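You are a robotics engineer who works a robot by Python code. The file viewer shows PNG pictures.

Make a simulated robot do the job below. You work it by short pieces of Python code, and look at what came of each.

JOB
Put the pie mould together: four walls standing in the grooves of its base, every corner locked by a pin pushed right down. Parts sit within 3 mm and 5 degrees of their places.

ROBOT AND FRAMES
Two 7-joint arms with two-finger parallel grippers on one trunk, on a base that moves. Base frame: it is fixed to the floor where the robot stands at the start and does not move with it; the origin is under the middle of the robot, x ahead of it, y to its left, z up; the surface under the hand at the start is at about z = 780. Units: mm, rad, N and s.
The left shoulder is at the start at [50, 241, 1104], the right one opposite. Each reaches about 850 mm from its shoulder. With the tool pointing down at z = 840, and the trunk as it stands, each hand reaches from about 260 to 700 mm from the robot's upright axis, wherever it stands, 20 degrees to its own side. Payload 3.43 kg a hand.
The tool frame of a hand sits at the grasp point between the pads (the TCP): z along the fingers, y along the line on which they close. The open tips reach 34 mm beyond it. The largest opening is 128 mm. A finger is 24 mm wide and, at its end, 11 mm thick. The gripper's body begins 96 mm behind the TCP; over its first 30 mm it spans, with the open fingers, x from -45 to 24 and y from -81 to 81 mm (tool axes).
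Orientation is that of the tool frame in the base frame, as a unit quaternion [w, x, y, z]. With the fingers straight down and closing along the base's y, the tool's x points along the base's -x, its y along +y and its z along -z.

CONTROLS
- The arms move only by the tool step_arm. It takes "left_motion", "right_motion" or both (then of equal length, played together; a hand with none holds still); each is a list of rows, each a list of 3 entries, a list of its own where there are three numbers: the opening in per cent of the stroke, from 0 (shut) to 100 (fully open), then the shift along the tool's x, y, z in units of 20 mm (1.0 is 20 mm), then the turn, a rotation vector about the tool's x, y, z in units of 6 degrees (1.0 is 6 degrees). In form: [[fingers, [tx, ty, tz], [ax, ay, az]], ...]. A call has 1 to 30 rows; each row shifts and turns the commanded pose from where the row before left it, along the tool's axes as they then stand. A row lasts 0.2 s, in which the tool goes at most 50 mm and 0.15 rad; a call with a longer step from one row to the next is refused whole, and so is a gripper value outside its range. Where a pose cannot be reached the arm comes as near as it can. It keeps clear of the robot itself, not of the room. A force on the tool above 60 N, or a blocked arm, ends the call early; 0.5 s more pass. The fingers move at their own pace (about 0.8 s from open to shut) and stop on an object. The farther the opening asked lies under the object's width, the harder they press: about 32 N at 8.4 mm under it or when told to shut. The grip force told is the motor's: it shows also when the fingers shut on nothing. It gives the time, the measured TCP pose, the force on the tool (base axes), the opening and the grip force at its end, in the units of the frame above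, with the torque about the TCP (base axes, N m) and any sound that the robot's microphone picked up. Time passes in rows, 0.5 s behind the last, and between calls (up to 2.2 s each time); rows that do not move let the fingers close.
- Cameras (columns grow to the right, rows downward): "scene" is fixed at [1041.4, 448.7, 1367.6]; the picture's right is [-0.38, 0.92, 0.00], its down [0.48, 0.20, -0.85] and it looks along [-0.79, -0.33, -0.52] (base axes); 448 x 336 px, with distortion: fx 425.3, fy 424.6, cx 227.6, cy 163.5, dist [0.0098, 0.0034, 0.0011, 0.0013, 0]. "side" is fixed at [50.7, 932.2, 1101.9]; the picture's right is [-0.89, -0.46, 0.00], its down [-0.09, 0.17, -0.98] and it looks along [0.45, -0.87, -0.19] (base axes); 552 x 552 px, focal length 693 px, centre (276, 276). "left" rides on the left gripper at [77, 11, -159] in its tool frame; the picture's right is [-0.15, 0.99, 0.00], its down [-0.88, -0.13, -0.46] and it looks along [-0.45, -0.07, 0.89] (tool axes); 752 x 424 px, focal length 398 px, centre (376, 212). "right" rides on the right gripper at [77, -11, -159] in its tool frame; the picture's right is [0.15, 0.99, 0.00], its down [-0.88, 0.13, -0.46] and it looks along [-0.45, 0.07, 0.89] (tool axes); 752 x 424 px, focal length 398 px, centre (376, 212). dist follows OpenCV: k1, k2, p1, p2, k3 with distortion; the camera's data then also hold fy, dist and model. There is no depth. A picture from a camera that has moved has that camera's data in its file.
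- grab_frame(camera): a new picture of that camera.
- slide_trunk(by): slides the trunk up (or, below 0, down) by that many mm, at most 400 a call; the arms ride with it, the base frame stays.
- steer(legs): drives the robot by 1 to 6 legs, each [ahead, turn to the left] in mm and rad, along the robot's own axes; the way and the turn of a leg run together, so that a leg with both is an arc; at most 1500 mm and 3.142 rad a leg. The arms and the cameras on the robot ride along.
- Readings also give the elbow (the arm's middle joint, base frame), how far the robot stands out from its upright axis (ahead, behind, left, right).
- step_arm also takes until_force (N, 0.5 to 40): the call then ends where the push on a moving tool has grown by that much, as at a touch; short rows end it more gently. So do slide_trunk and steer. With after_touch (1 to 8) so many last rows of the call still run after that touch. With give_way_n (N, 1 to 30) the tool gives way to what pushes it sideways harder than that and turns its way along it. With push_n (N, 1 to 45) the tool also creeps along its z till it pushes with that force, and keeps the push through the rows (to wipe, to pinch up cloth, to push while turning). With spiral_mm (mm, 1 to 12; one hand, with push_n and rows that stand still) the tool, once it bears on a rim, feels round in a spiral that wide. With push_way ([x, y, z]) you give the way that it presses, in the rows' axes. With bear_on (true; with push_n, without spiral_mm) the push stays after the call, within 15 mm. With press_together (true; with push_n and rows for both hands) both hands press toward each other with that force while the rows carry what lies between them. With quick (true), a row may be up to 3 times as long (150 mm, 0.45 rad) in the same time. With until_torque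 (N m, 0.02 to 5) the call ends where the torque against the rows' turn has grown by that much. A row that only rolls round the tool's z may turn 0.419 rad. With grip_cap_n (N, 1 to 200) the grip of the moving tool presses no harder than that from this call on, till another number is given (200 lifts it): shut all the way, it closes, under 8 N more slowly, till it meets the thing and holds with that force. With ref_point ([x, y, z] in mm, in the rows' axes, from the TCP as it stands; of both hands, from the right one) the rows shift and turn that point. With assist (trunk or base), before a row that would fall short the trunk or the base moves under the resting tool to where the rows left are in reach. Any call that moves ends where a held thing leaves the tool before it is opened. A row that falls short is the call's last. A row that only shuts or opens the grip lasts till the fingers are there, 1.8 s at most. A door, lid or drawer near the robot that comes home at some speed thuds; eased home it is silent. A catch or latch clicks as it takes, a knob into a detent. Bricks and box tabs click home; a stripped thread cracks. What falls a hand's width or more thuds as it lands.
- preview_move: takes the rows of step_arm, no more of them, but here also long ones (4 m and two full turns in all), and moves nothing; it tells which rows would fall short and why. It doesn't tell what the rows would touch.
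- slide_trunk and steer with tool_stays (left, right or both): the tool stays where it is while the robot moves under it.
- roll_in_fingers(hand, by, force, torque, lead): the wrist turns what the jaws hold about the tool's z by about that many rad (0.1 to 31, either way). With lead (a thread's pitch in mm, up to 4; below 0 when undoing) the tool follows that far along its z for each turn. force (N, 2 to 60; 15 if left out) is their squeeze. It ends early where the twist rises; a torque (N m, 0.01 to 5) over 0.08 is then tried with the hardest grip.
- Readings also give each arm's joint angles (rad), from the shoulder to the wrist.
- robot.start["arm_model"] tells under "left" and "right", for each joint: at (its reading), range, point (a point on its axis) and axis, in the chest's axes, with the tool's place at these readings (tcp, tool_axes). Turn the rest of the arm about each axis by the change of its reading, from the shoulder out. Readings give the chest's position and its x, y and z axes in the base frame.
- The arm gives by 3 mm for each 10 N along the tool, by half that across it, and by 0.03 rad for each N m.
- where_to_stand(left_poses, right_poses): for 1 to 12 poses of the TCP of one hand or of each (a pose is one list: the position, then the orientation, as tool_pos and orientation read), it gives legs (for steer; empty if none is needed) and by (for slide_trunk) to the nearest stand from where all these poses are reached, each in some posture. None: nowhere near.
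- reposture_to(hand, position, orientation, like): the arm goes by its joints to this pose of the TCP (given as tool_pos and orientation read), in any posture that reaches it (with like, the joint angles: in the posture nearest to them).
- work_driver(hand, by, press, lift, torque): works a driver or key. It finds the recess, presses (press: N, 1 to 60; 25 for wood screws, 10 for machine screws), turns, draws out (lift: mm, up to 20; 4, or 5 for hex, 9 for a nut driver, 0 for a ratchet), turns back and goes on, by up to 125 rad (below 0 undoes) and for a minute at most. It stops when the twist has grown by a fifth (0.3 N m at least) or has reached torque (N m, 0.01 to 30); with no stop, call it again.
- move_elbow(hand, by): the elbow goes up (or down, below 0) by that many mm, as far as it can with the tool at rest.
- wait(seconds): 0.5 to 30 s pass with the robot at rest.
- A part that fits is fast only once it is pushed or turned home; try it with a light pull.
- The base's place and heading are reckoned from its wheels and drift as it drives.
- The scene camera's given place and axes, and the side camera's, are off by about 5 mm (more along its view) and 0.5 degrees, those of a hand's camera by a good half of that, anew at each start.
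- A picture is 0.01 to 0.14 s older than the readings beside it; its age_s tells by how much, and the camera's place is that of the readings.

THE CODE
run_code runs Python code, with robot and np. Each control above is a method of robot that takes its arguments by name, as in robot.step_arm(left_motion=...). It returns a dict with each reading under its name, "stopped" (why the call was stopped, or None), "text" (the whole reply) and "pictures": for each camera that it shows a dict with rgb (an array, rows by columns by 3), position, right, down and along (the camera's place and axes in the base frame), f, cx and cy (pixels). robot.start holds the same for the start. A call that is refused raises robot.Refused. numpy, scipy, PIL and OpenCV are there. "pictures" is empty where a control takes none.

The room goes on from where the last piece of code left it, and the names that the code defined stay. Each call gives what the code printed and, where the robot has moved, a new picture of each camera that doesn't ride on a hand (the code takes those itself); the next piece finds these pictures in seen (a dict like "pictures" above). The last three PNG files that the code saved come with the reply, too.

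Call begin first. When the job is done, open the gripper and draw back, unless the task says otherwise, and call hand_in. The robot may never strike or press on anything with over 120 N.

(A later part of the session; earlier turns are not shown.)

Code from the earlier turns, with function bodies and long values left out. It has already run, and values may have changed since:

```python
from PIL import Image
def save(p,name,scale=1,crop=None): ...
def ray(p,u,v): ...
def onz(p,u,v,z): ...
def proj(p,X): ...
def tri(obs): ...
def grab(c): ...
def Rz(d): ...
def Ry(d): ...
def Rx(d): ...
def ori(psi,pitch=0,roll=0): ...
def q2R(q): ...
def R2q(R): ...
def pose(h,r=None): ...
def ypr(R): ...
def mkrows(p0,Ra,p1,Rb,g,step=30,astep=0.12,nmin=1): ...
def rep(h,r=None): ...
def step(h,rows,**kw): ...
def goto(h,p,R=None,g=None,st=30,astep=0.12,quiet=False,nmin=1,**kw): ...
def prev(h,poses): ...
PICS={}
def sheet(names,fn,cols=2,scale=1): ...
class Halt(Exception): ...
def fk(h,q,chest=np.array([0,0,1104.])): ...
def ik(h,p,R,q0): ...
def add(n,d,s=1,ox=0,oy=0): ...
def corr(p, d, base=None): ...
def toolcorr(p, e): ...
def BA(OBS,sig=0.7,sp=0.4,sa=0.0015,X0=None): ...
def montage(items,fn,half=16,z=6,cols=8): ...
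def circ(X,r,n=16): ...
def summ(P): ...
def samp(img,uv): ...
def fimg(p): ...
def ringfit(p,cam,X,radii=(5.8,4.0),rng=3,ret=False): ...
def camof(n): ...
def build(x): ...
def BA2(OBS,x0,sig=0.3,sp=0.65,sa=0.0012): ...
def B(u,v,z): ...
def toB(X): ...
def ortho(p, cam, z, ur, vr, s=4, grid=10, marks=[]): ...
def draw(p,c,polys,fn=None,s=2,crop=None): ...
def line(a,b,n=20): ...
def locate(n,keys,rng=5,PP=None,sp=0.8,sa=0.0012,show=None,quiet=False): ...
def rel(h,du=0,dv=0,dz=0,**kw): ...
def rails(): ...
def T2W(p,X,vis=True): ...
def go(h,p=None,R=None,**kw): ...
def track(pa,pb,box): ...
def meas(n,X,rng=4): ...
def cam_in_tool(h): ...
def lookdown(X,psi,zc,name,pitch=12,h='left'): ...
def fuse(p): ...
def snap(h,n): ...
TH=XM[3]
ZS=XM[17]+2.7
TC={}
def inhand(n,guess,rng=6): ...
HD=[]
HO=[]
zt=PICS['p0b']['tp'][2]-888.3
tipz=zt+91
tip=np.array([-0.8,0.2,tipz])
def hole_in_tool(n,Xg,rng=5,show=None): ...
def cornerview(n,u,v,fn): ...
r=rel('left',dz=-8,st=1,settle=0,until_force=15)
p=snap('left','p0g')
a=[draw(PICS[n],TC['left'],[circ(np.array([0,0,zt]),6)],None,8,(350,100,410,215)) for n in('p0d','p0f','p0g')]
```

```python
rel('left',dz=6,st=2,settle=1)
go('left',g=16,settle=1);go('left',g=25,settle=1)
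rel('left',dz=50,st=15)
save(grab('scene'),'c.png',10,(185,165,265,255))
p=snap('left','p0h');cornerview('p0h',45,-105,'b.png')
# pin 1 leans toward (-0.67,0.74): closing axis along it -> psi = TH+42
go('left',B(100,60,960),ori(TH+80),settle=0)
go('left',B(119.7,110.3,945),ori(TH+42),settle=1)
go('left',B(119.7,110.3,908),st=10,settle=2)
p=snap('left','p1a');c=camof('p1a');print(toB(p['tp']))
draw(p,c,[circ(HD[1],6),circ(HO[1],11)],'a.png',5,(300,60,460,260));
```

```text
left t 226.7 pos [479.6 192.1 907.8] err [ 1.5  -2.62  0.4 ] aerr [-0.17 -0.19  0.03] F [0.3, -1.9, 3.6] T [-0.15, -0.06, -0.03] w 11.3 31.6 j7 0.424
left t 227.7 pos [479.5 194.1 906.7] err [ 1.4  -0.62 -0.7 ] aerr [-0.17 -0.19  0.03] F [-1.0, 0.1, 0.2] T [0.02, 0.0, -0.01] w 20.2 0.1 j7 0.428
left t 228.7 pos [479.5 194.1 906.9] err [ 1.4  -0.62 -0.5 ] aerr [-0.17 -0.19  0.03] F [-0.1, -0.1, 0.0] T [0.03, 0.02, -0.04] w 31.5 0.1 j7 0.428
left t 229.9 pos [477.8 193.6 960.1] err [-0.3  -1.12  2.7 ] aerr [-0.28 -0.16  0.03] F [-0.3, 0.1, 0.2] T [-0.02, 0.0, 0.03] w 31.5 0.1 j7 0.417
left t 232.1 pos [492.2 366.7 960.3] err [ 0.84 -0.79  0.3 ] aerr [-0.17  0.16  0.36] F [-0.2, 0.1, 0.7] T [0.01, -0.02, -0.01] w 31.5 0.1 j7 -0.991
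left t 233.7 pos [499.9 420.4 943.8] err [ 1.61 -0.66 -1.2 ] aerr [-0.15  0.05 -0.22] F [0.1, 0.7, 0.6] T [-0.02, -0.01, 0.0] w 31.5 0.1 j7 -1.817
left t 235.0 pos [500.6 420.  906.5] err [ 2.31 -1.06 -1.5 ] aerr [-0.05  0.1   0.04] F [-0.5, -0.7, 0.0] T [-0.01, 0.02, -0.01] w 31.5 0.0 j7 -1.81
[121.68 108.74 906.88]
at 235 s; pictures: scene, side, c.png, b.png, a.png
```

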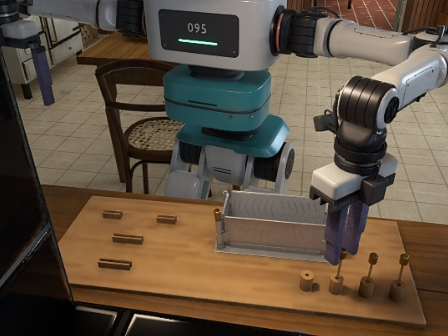

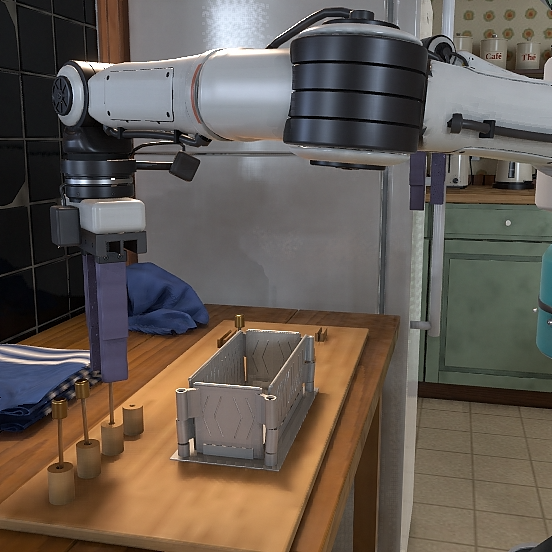

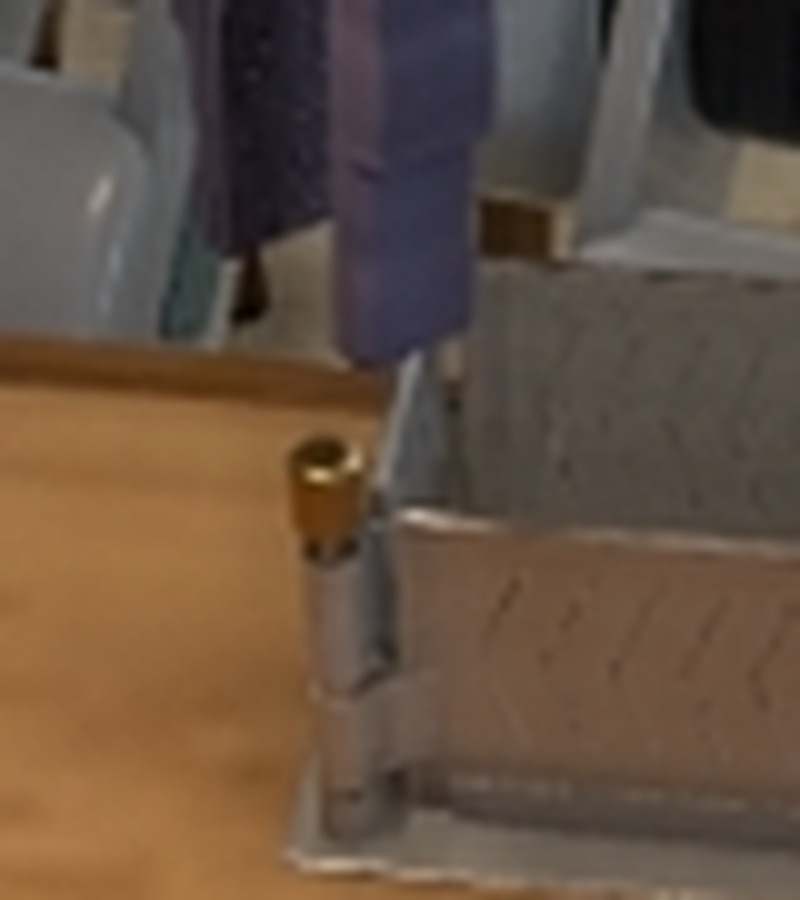

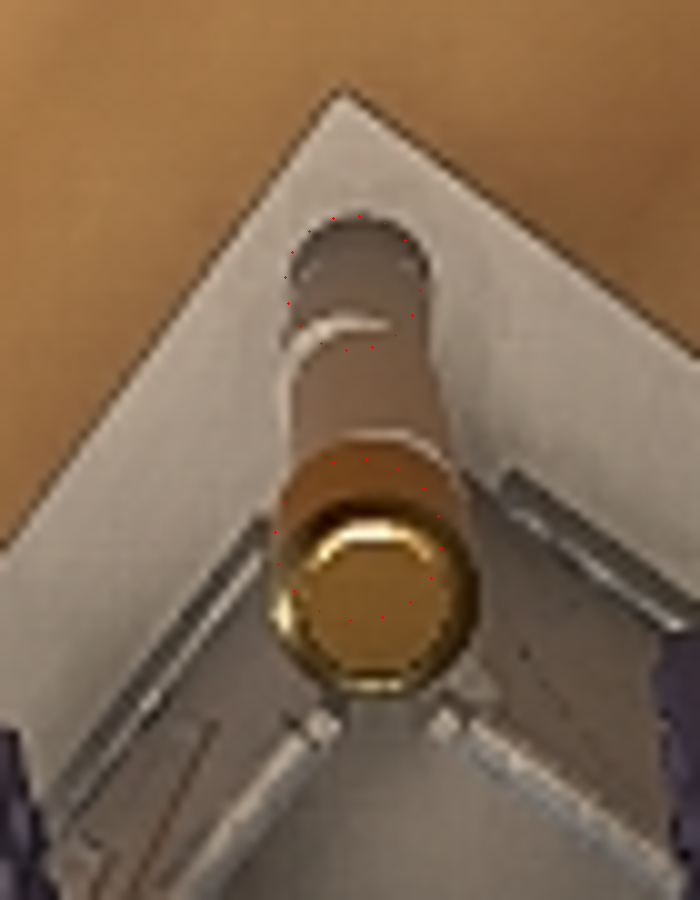

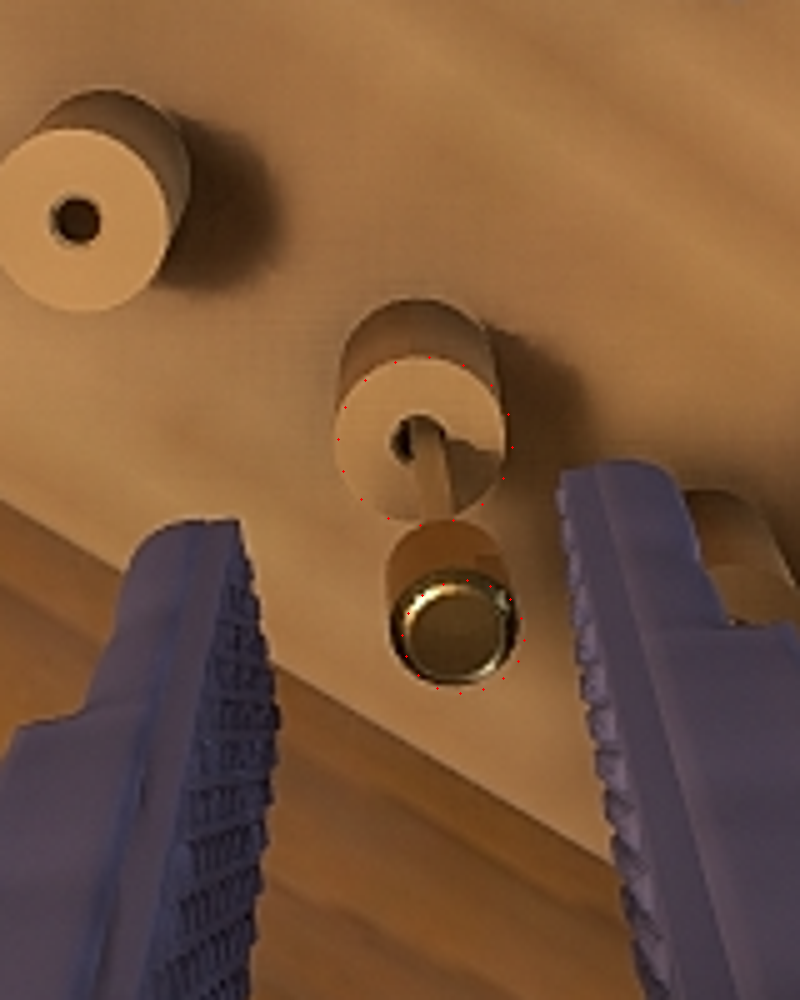

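```python
def pickpin(tag):
    global zt,tipz
    go('left',g=0,settle=0,quiet=True);go('left',settle=2)
    p=snap('left',tag+'b');zt=p['tp'][2]-888.3;tipz=zt+91;print('grip at',toB(p['tp']))
    rel('left',dz=40,st=5,quiet=True)
    rel('left',dz=55,st=20,settle=2)
    p=snap('left',tag+'c')
    a=[draw(PICS[n],TC['left'],[circ(np.array([0,0,zt]),6),line([0,0,zt+16],[0,0,tipz],8),circ(np.array([0,0,tipz]),1.2,6)],None,10,(350,110,410,210)) for n in(tag+'b',tag+'c')]
    save(np.hstack(a),'b.png')
rel('left',du=-1.0,dv=0.8)
pickpin('p1')
tip=np.array([0,0.2,tipz]);R=ori(TH+45)
go('left',B(-45,-107,ZS+25)-R@tip,R,settle=1)
go('left',B(-45,-107,ZS+10)-R@tip,R,st=5,settle=2)
snap('left','p1d');d=hole_in_tool('p1d',B(-45,-107.5,ZS),show='a.png')
save(np.hstack([np.array(Image.fromarray(grab('side')['rgb']).crop((270,250,350,400)).resize((480,900),Image.BICUBIC)),np.array(Image.fromarray(grab('scene')['rgb']).crop((195,145,255,235)).resize((600,900),Image.BICUBIC))]),'c.png')
```

```text
left t 235.5 pos [497.7 419.9 907.4] err [ 0.57 -1.7  -0.6 ] aerr [0.   0.   0.04] F [-0.4, 0.0, 0.6] T [0.03, 0.02, 0.0] w 31.5 0.0 j7 -1.81
left t 237.0 pos [497.8 419.9 907.5] err [ 0.67 -1.7  -0.5 ] aerr [0.   0.   0.04] F [0.7, -0.4, 0.5] T [0.02, 0.02, 0.0] w 11.6 31.5 j7 -1.81
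grip at [119.54 109.4  908.04]
left t 240.0 pos [ 498.7  420.3 1002. ] err [ 1.57 -1.3  -1.  ] aerr [ 0.05  0.16 -0.06] F [-0.4, 0.8, -0.4] T [-0.01, -0.02, 0.03] w 11.6 32.4 j7 -1.831
left t 242.6 pos [ 391.7  166.4 1000.6] err [ 0.42 -3.85 -2.59] aerr [-0.17  0.3  -0.09] F [0.1, -1.1, -0.4] T [-0.02, 0.0, 0.02] w 11.6 31.9 j7 -0.887
left t 243.6 pos [392.9 167.7 986. ] err [ 1.62 -2.55 -2.19] aerr [-0.06  0.1  -0.19] F [1.3, -0.4, 0.0] T [-0.01, 0.01, 0.02] w 11.6 31.7 j7 -0.888
p1d hole [ -44.01 -107.48  867.45] tip [ -43.86 -109.04  875.49] hole-tip [-0.16  1.56 -8.04]
at 244 s; pictures: scene, side, b.png, a.png, c.png
```

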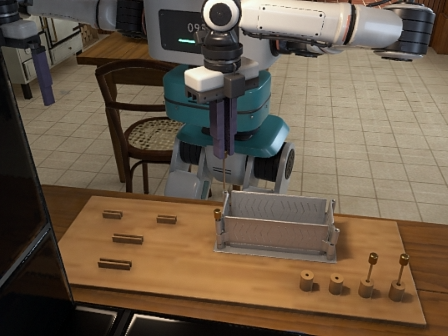

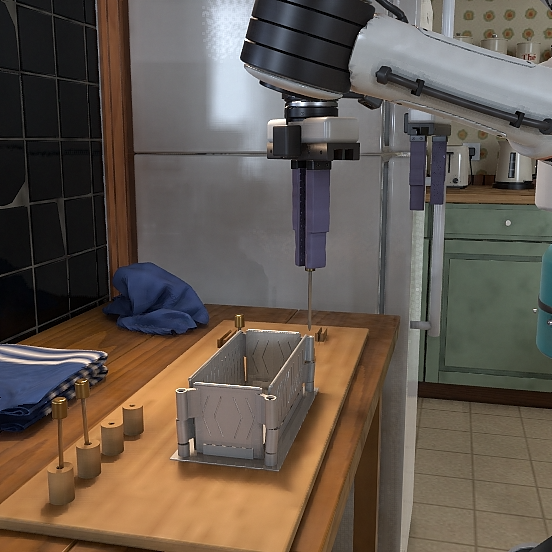

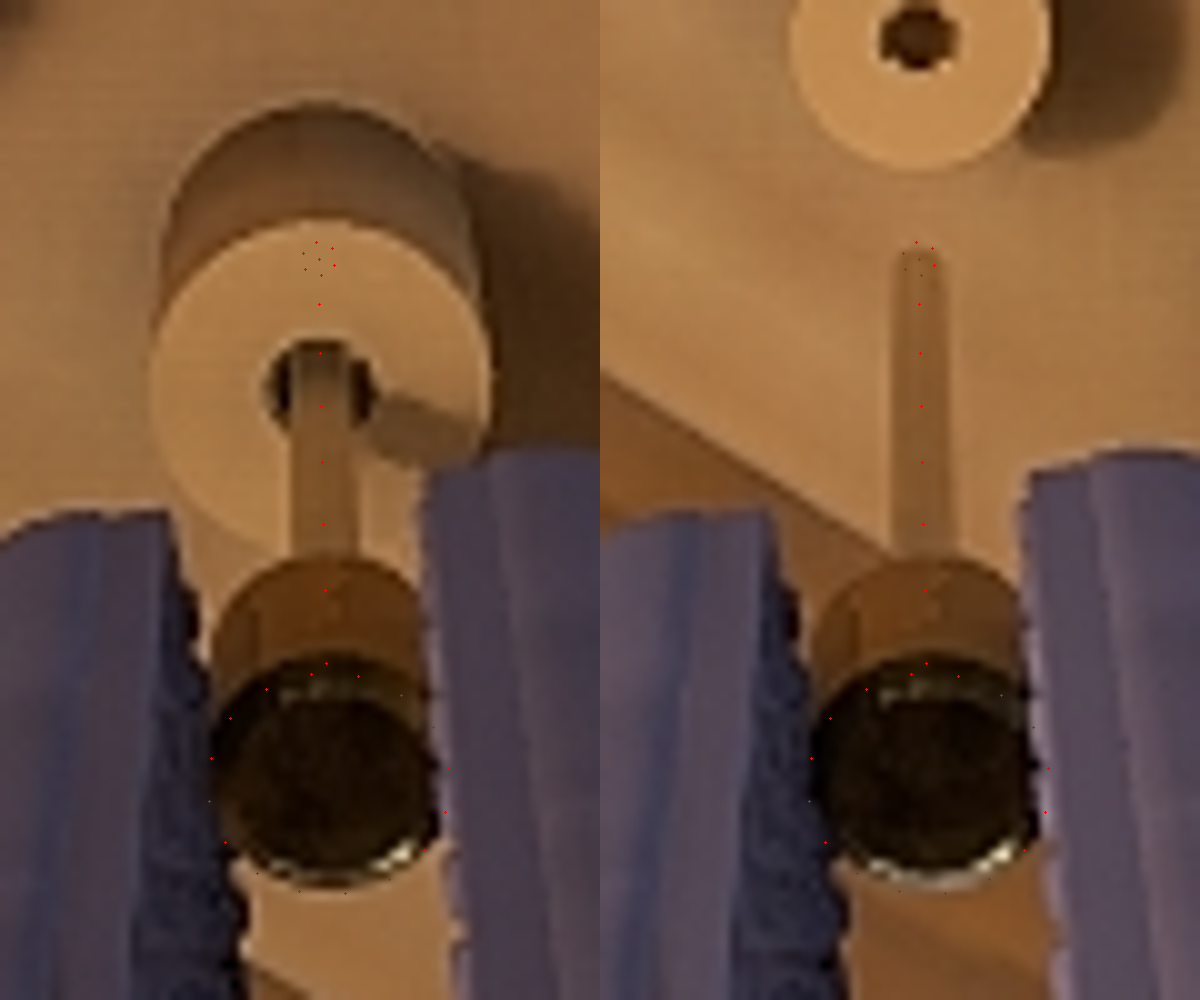

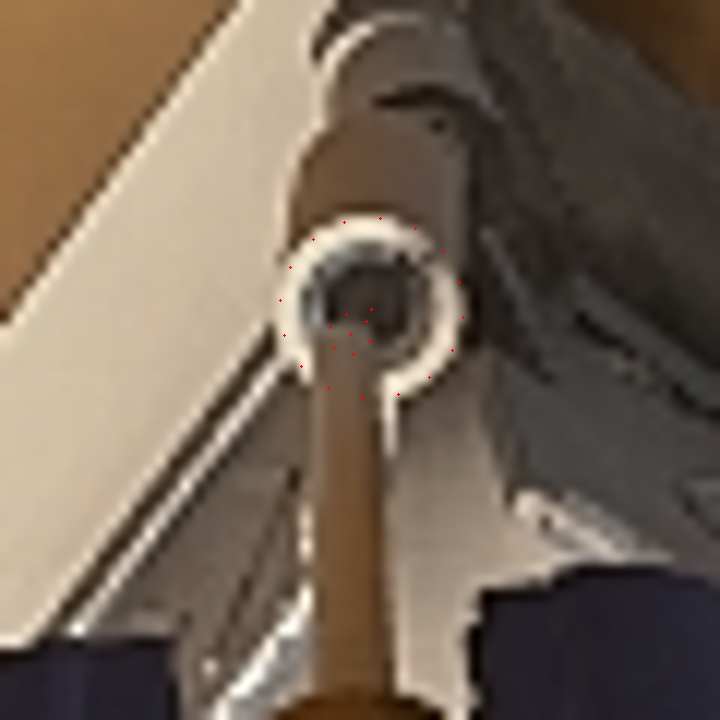

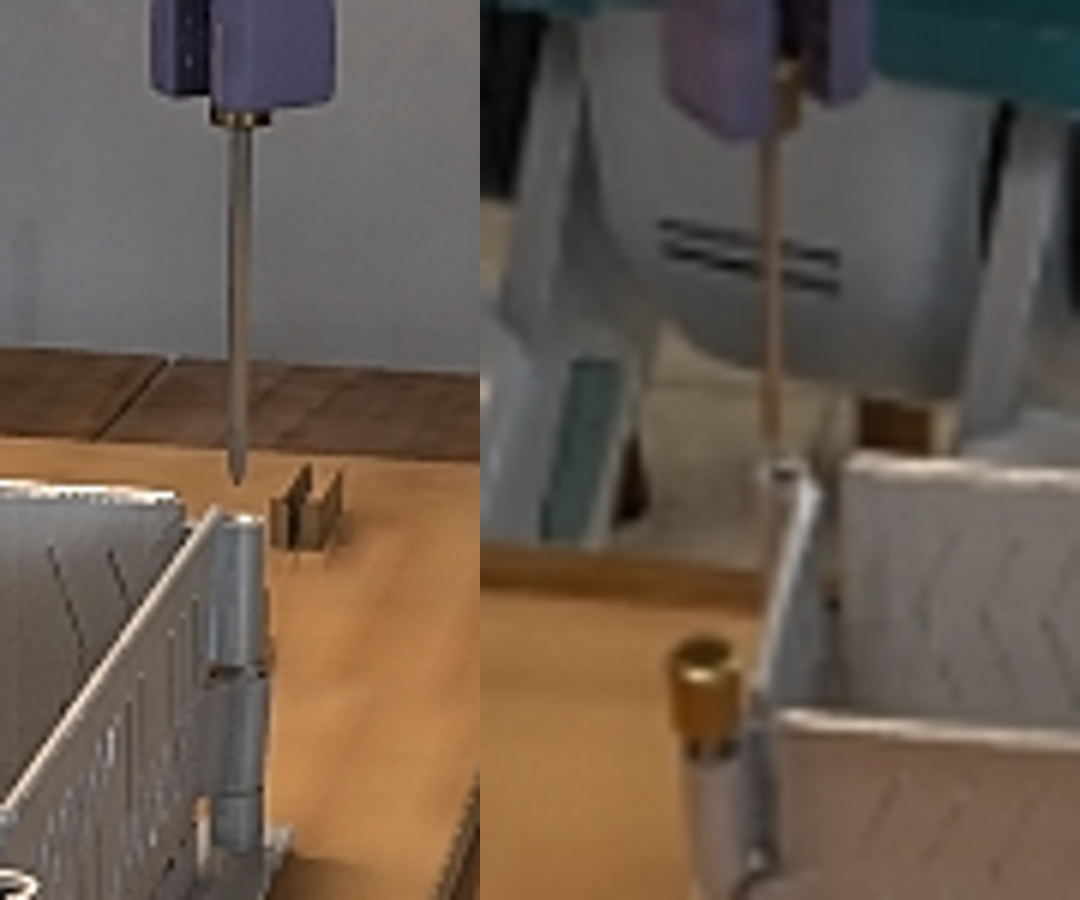

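```python
def align(tag,u,v,tol=0.9):
    for i in range(4):
        snap('left',tag);d=hole_in_tool(tag,B(u,v,ZS),show='a.png')
        if np.hypot(*d[:2])<tol: return d
        rel('left',du=0.75*d[0],dv=0.75*d[1],settle=2,quiet=True)
    return d
rel('left',dv=1.3,dz=-2,settle=2)
d=align('p1d',-44.5,-107.5)
assert np.hypot(*d[:2])<1.2
r=rel('left',du=d[0]*.7,dv=d[1]*.7,dz=d[2]-12,st=1.5,settle=0,until_force=4)
assert not r['stopped']
r=rel('left',du=-0.8,dv=2.0,dz=-6,st=1,settle=1,until_force=5)
p=snap('left','p1e');print('tip',toB(T2W(p,tip,False)))
cornerview('p1e',-45,-105,'b.png');
```

```text
left t 244.3 pos [391.  170.2 985. ] err [ 0.04 -1.31 -1.19] aerr [-0.21  0.14 -0.09] F [0.1, -0.4, -0.2] T [-0.01, 0.01, -0.01] w 11.6 32.0 j7 -0.888
p1d hole [ -44.95 -106.77  867.45] tip [ -45.11 -107.23  873.74] hole-tip [ 0.16  0.47 -6.29]
left t 247.3 pos [391.7 169.  966.9] err [ 0.71 -2.86 -0.99] aerr [-0.21  0.14 -0.09] F [-0.2, 0.6, 0.0] T [0.01, 0.0, 0.01] w 11.6 32.3 j7 -0.887
left t 249.1 pos [390.8 173.  960.1] err [ 1.07 -0.6  -1.79] aerr [-0.21  0.14 -0.09] F [0.6, -0.2, -0.7] T [-0.02, 0.02, -0.02] w 11.6 31.7 j7 -0.885
tip [ -45.62 -105.06  849.29]
at 249 s; pictures: scene, side, a.png, b.png
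```

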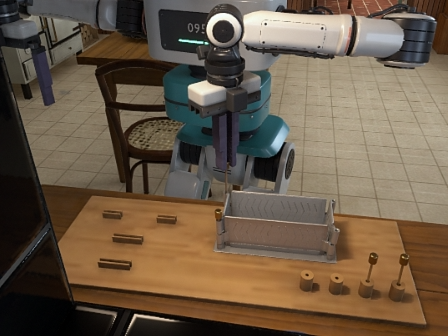

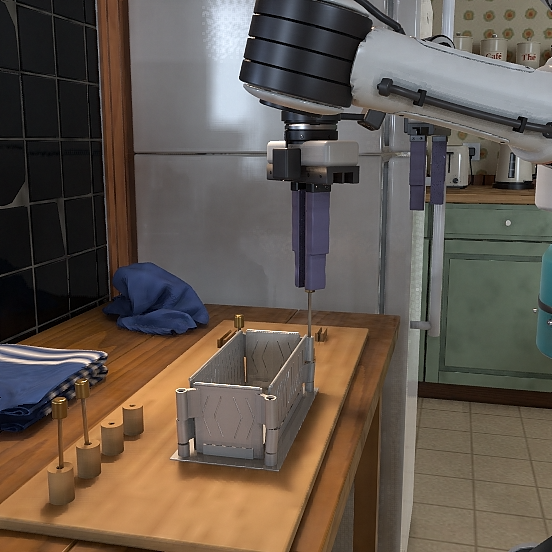

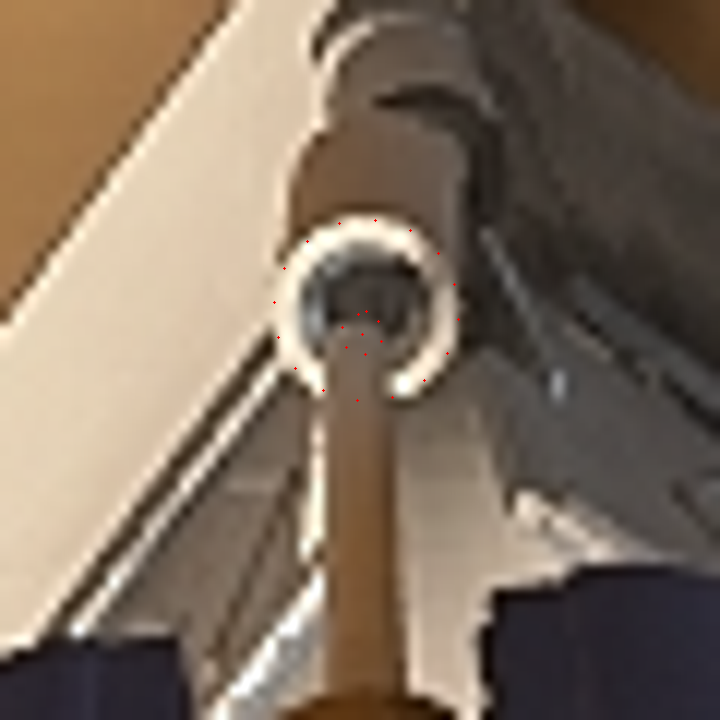

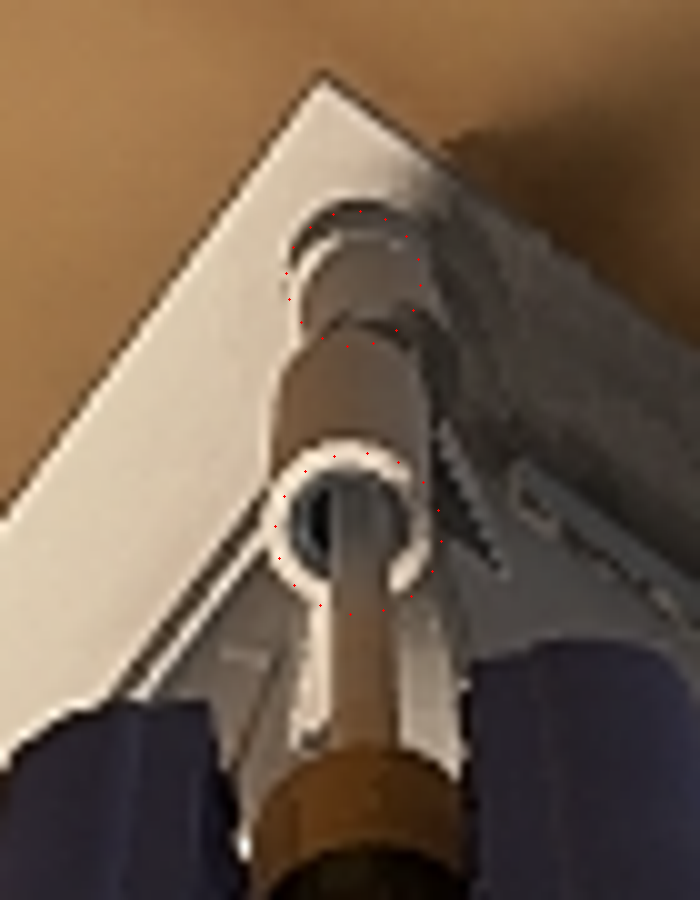

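```python
r=rel('left',dz=-57,st=2,settle=0,until_force=7)
p=snap('left','p1f');tz=toB(T2W(p,tip,False));print('tip',tz)
if tz[2]<802:
    r=rel('left',dz=-6,st=1,settle=0,until_force=12)
    p=snap('left','p1g');print('tip',toB(T2W(p,tip,False)))
cornerview('p1f',-45,-105,'a.png')
save(grab('side'),'b.png',8,(230,290,340,410))
```

```text
STOPPED stopped in row 29 (left hand): the force on the tool changed by as much as was asked; the commanded pose now lies on the row's line, as far along as the tool got
left t 255.3 pos [391.6 171.3 910.6] err [ 1.87 -2.3   5.71] aerr [-0.21  0.14 -0.09] F [-0.6, 1.1, 0.2] T [-0.03, 0.02, 0.02] w 11.6 31.8 j7 -0.871
tip [ -44.42 -106.46  799.24]
STOPPED stopped in row 6 (left hand): the force on the tool changed by as much as was asked; the commanded pose now lies on the row's line, as far along as the tool got
left t 257.2 pos [391.7 171.3 910.5] err [ 1.97 -2.3   5.9 ] aerr [-0.06  0.1  -0.09] F [0.8, -0.8, 1.3] T [0.0, -0.03, 0.02] w 11.6 31.6 j7 -0.871
tip [ -44.17 -106.27  799.19]
at 257 s; pictures: scene, side, a.png, b.png
```

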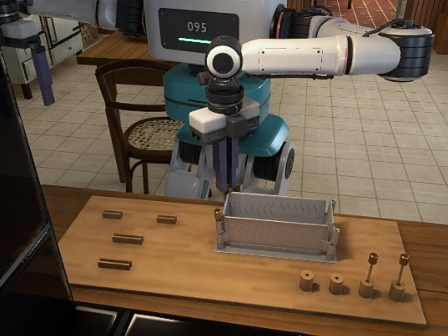

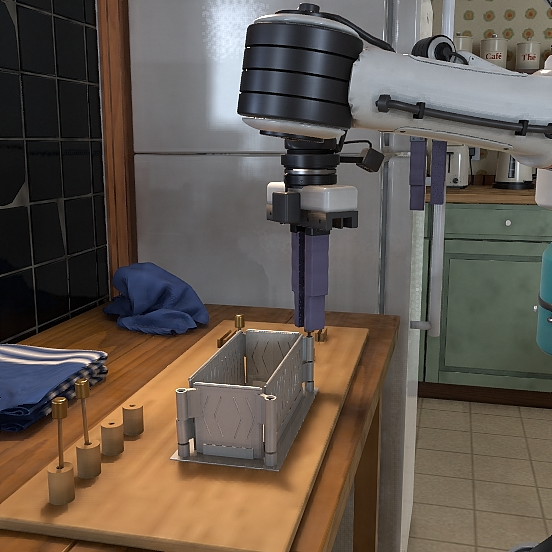

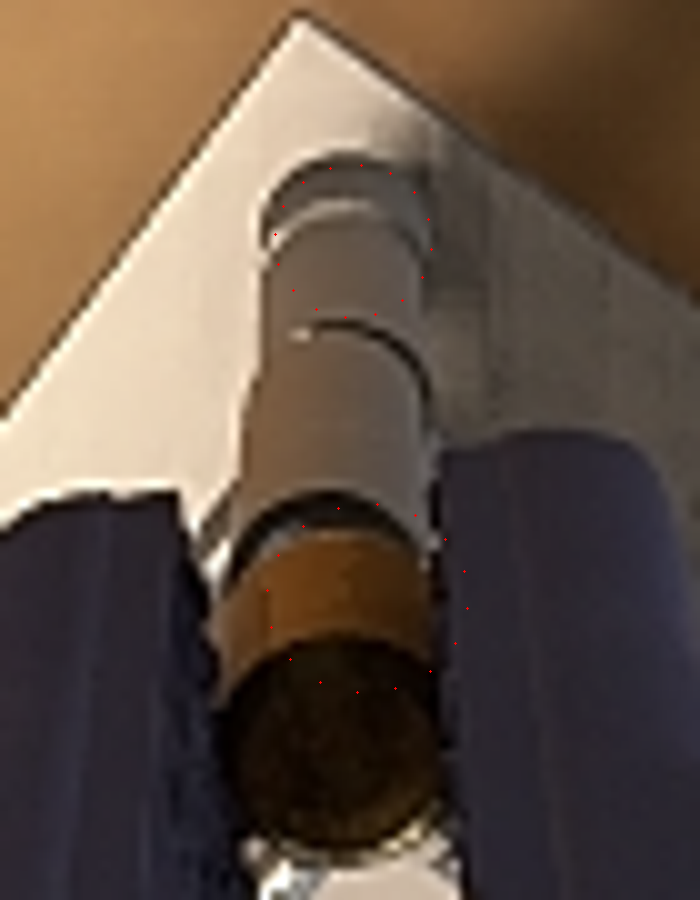

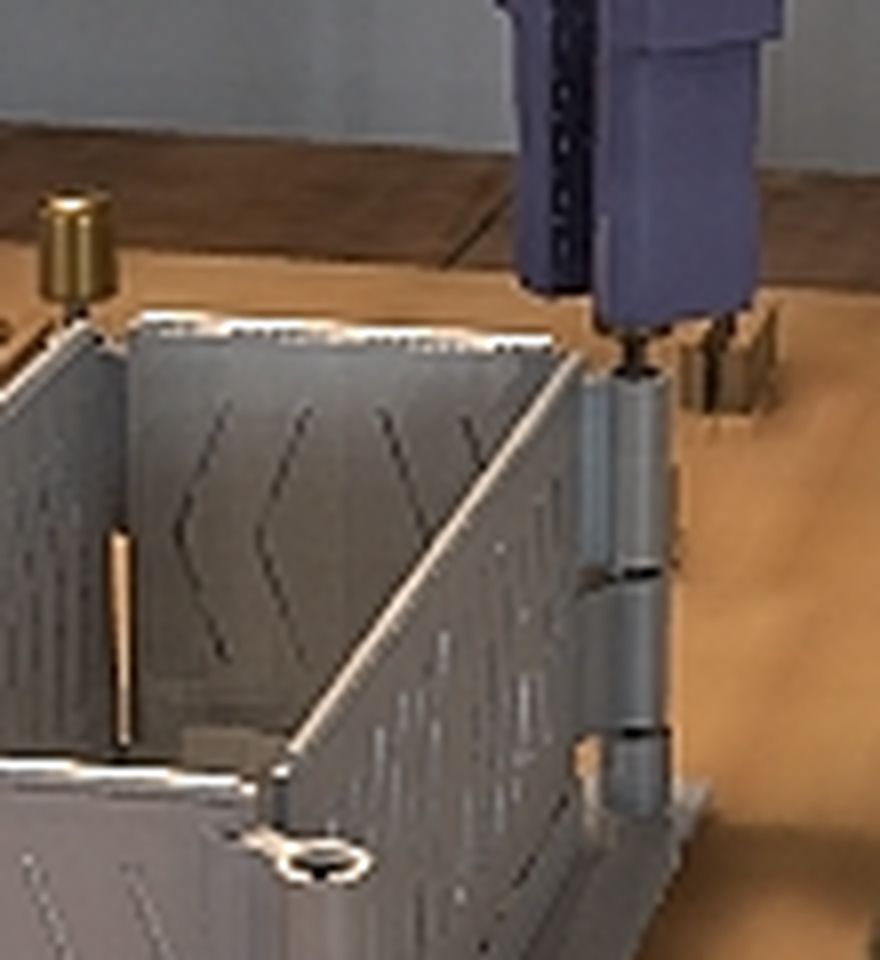

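```python
go('left',g=16,settle=1,quiet=True);go('left',g=25,settle=1)
rel('left',dz=50,st=15)
go('left',B(119.6,160.3,950),ori(TH+100),settle=1)
go('left',B(119.6,160.3,908),st=10,settle=2)
p=snap('left','p2a');c=camof('p2a');print(toB(p['tp']))
draw(p,c,[circ(HD[2],6),circ(HO[2],11)],'a.png',5,(300,60,460,260));
```

```text
left t 258.7 pos [391.7 171.3 910.6] err [ 1.97 -2.3   0.1 ] aerr [-0.21  0.14 -0.09] F [-0.2, 0.3, 0.3] T [0.02, 0.01, 0.04] w 31.6 0.2 j7 -0.871
left t 259.9 pos [391.9 172.4 960.7] err [ 2.17 -1.2   0.2 ] aerr [-0.21  0.14 -0.09] F [0.2, 0.2, -0.3] T [0.01, -0.01, -0.01] w 31.6 0.1 j7 -0.883
left t 262.7 pos [488.6 467.5 948.4] err [ 2.51 -2.05 -1.6 ] aerr [-0.1   0.06 -0.03] F [-0.5, 0.0, -0.9] T [-0.02, -0.01, 0.02] w 31.6 0.1 j7 -0.93
left t 264.2 pos [488.1 469.  908.1] err [ 2.01 -0.55  0.1 ] aerr [-0.1   0.06 -0.03] F [0.6, -0.2, 0.0] T [-0.01, 0.01, 0.0] w 31.6 0.0 j7 -0.922
[121.3  158.86 907.61]
at 264 s; pictures: scene, side, a.png
```

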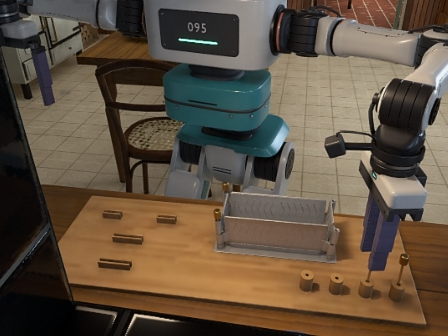

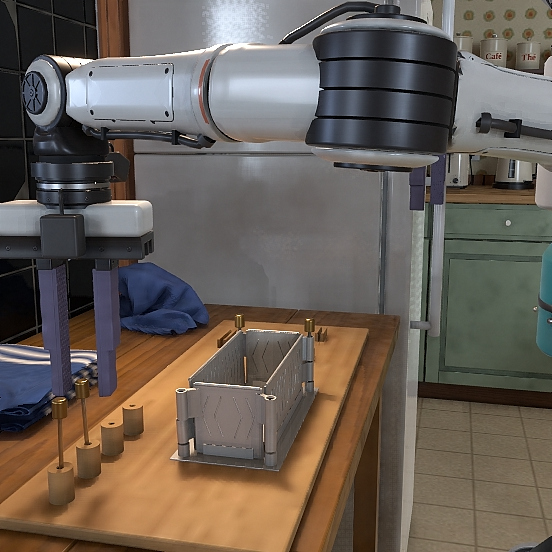

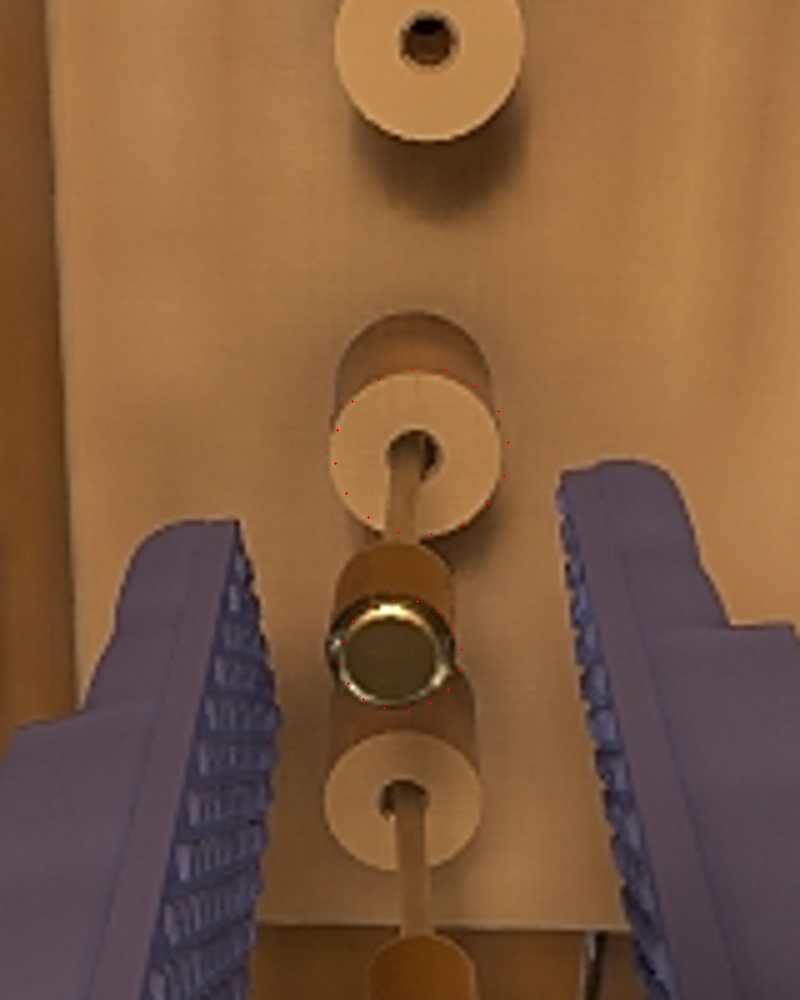

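```python
rel('left',du=-0.3,dv=0.5,quiet=True)
pickpin('p2')
tip=np.array([-0.8,0.2,tipz]);R=ori(TH+225)
go('left',B(44.5,109.7,ZS+25)-R@tip,R,settle=1)
go('left',B(44.5,109.7,ZS+9)-R@tip,R,st=5,settle=2)
snap('left','p2d');d=hole_in_tool('p2d',B(44.5,109.7,ZS),show='a.png')
def both(sb,cb,fn='c.png'):
    a=Image.fromarray(grab('side')['rgb']).crop(sb);b=Image.fromarray(grab('scene')['rgb']).crop(cb)
    save(np.hstack([np.array(i.resize((i.width*900//i.height,900),Image.BICUBIC)) for i in(a,b)]),fn)
both((140,290,220,470),(305,165,365,265))
```

```text
left t 266.2 pos [488.4 468.8 908.1] err [ 2.72 -1.17  0.1 ] aerr [-0.1   0.06 -0.03] F [0.6, 0.0, 0.7] T [0.01, 0.0, 0.02] w 11.7 32.2 j7 -0.922
grip at [121.5  158.6  907.65]
left t 269.2 pos [ 487.8  467.4 1000.5] err [ 2.12 -2.57 -2.5 ] aerr [-0.1   0.06 -0.03] F [0.0, 0.0, -0.1] T [0.03, -0.04, 0.02] w 11.7 32.0 j7 -0.941
left t 273.5 pos [ 427.1  401.1 1001.7] err [ 1.38 -1.96 -1.1 ] aerr [ 0.06 -0.1   0.32] F [0.4, 0.3, 0.1] T [-0.03, 0.01, 0.01] w 11.7 31.5 j7 1.543
left t 274.8 pos [427.  400.3 985.7] err [ 1.28 -2.76 -1.1 ] aerr [ 0.06 -0.1  -0.09] F [-0.2, -0.5, -1.0] T [-0.04, 0.02, 0.01] w 11.7 32.1 j7 1.541
p2d hole [ 44.3  109.11 867.45] tip [ 45.9  107.99 875.56] hole-tip [-1.6   1.12 -8.12]
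at 275 s; pictures: scene, side, b.png, a.png, c.png
```

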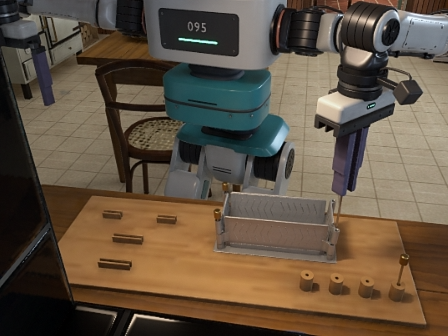

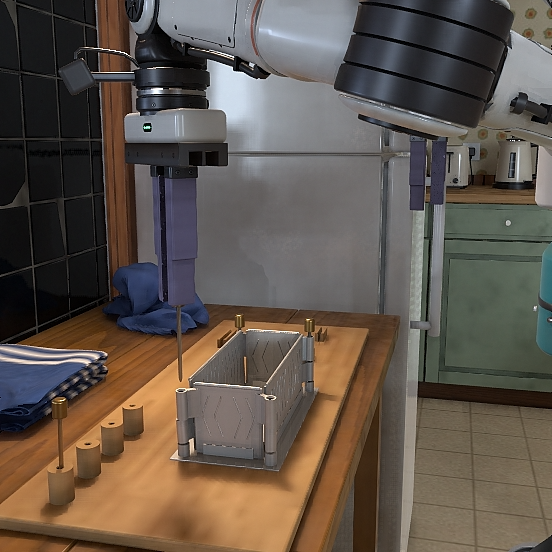

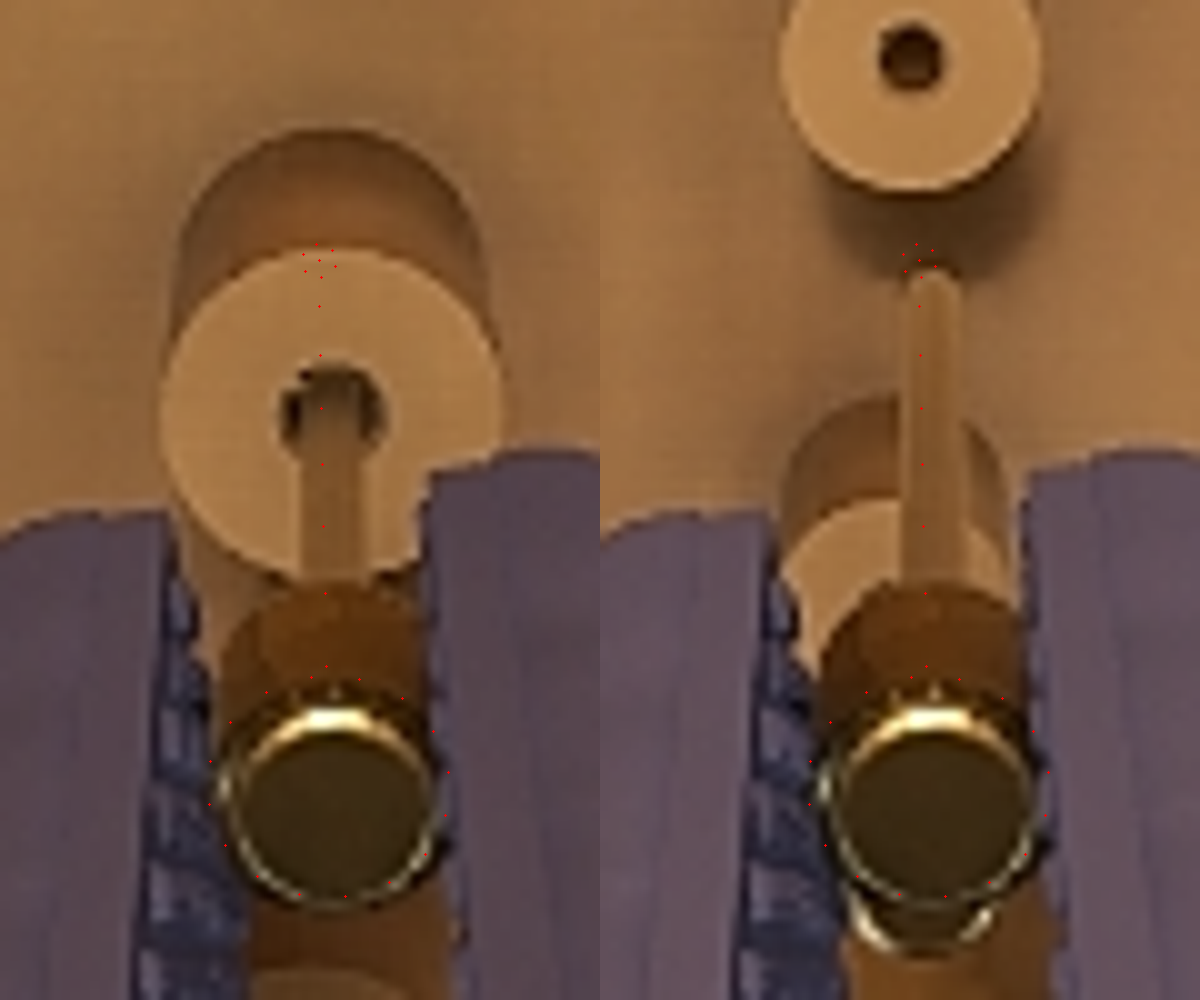

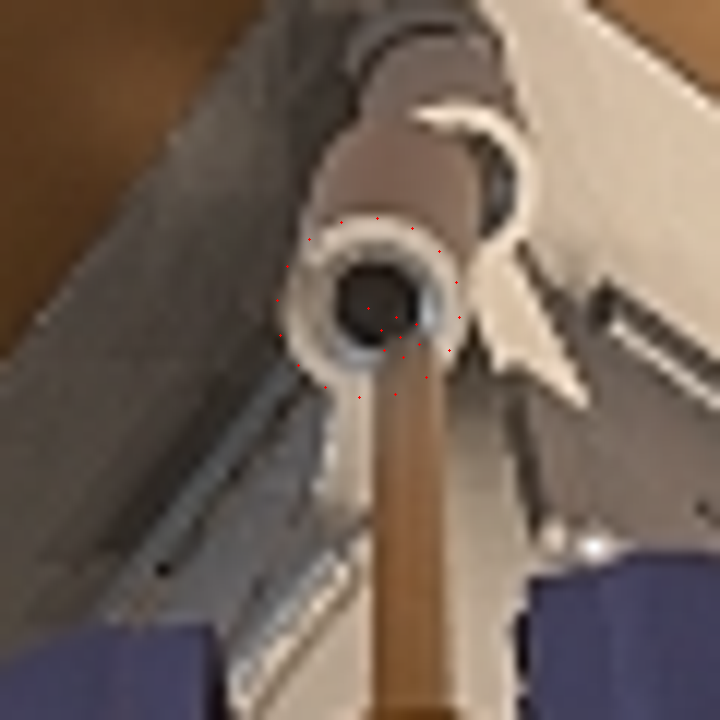

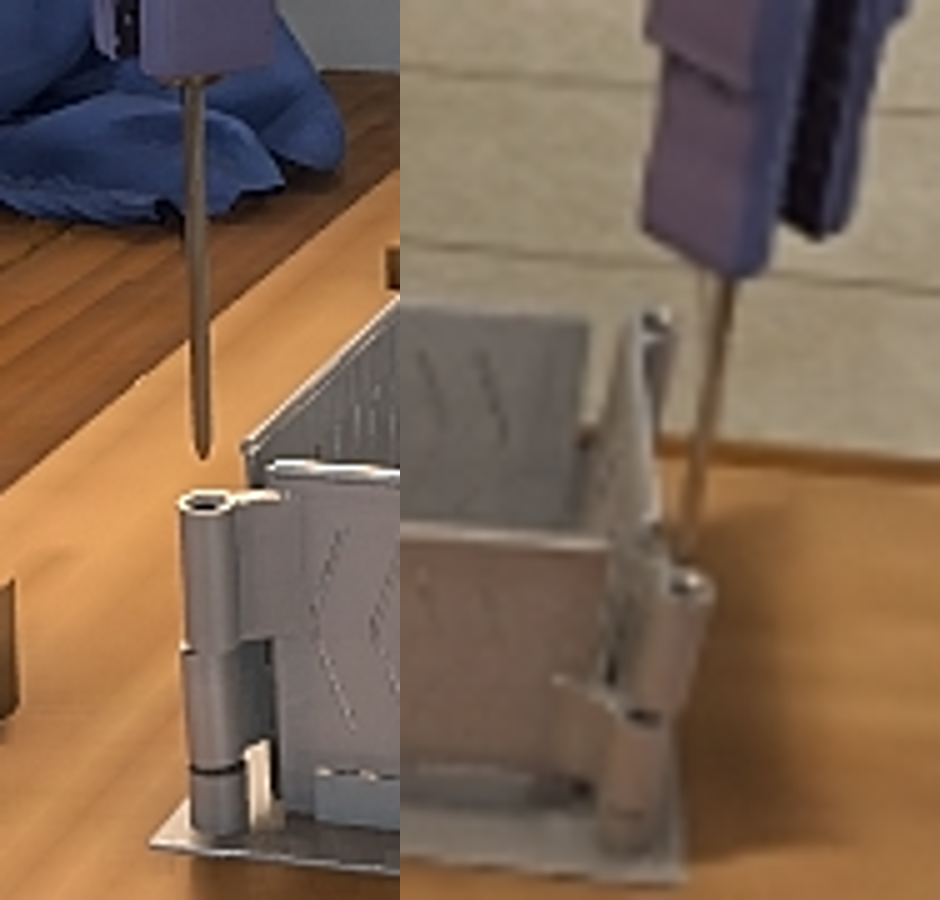

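```python
tip=np.array([-1.4,0.5,tipz])
d=align('p2d',44.3,109.3)
assert np.hypot(*d[:2])<1.2
r=rel('left',du=d[0]*.7,dv=d[1]*.7,dz=d[2]-12,st=1.5,settle=0,until_force=4)
assert not r['stopped']
r=rel('left',du=0.8,dv=-4.3,dz=-6,st=1,settle=1,until_force=5)
p=snap('left','p2e');print('tip',toB(T2W(p,tip,False)))
cornerview('p2e',45,105,'b.png');both((140,290,220,470),(305,165,365,265))
```

```text
p2d hole [ 44.27 109.1  867.45] tip [ 45.68 107.35 875.56] hole-tip [-1.42  1.75 -8.11]
p2d hole [ 45.04 109.04 867.45] tip [ 45.19 108.73 875.82] hole-tip [-0.16  0.31 -8.38]
left t 278.6 pos [427.4 401.6 964.8] err [ 3.19 -2.66 -1.62] aerr [ 0.1   0.06 -0.09] F [-0.2, -0.7, -0.4] T [0.0, 0.04, 0.01] w 11.7 32.2 j7 1.545
left t 280.6 pos [427.8 397.8 959.3] err [ 1.77 -2.48 -1.12] aerr [ 0.06 -0.1  -0.09] F [-0.9, 0.2, 0.2] T [0.01, -0.02, 0.0] w 11.7 32.0 j7 1.555
tip [ 45.45 103.91 848.37]
at 281 s; pictures: scene, side, a.png, b.png, c.png
```

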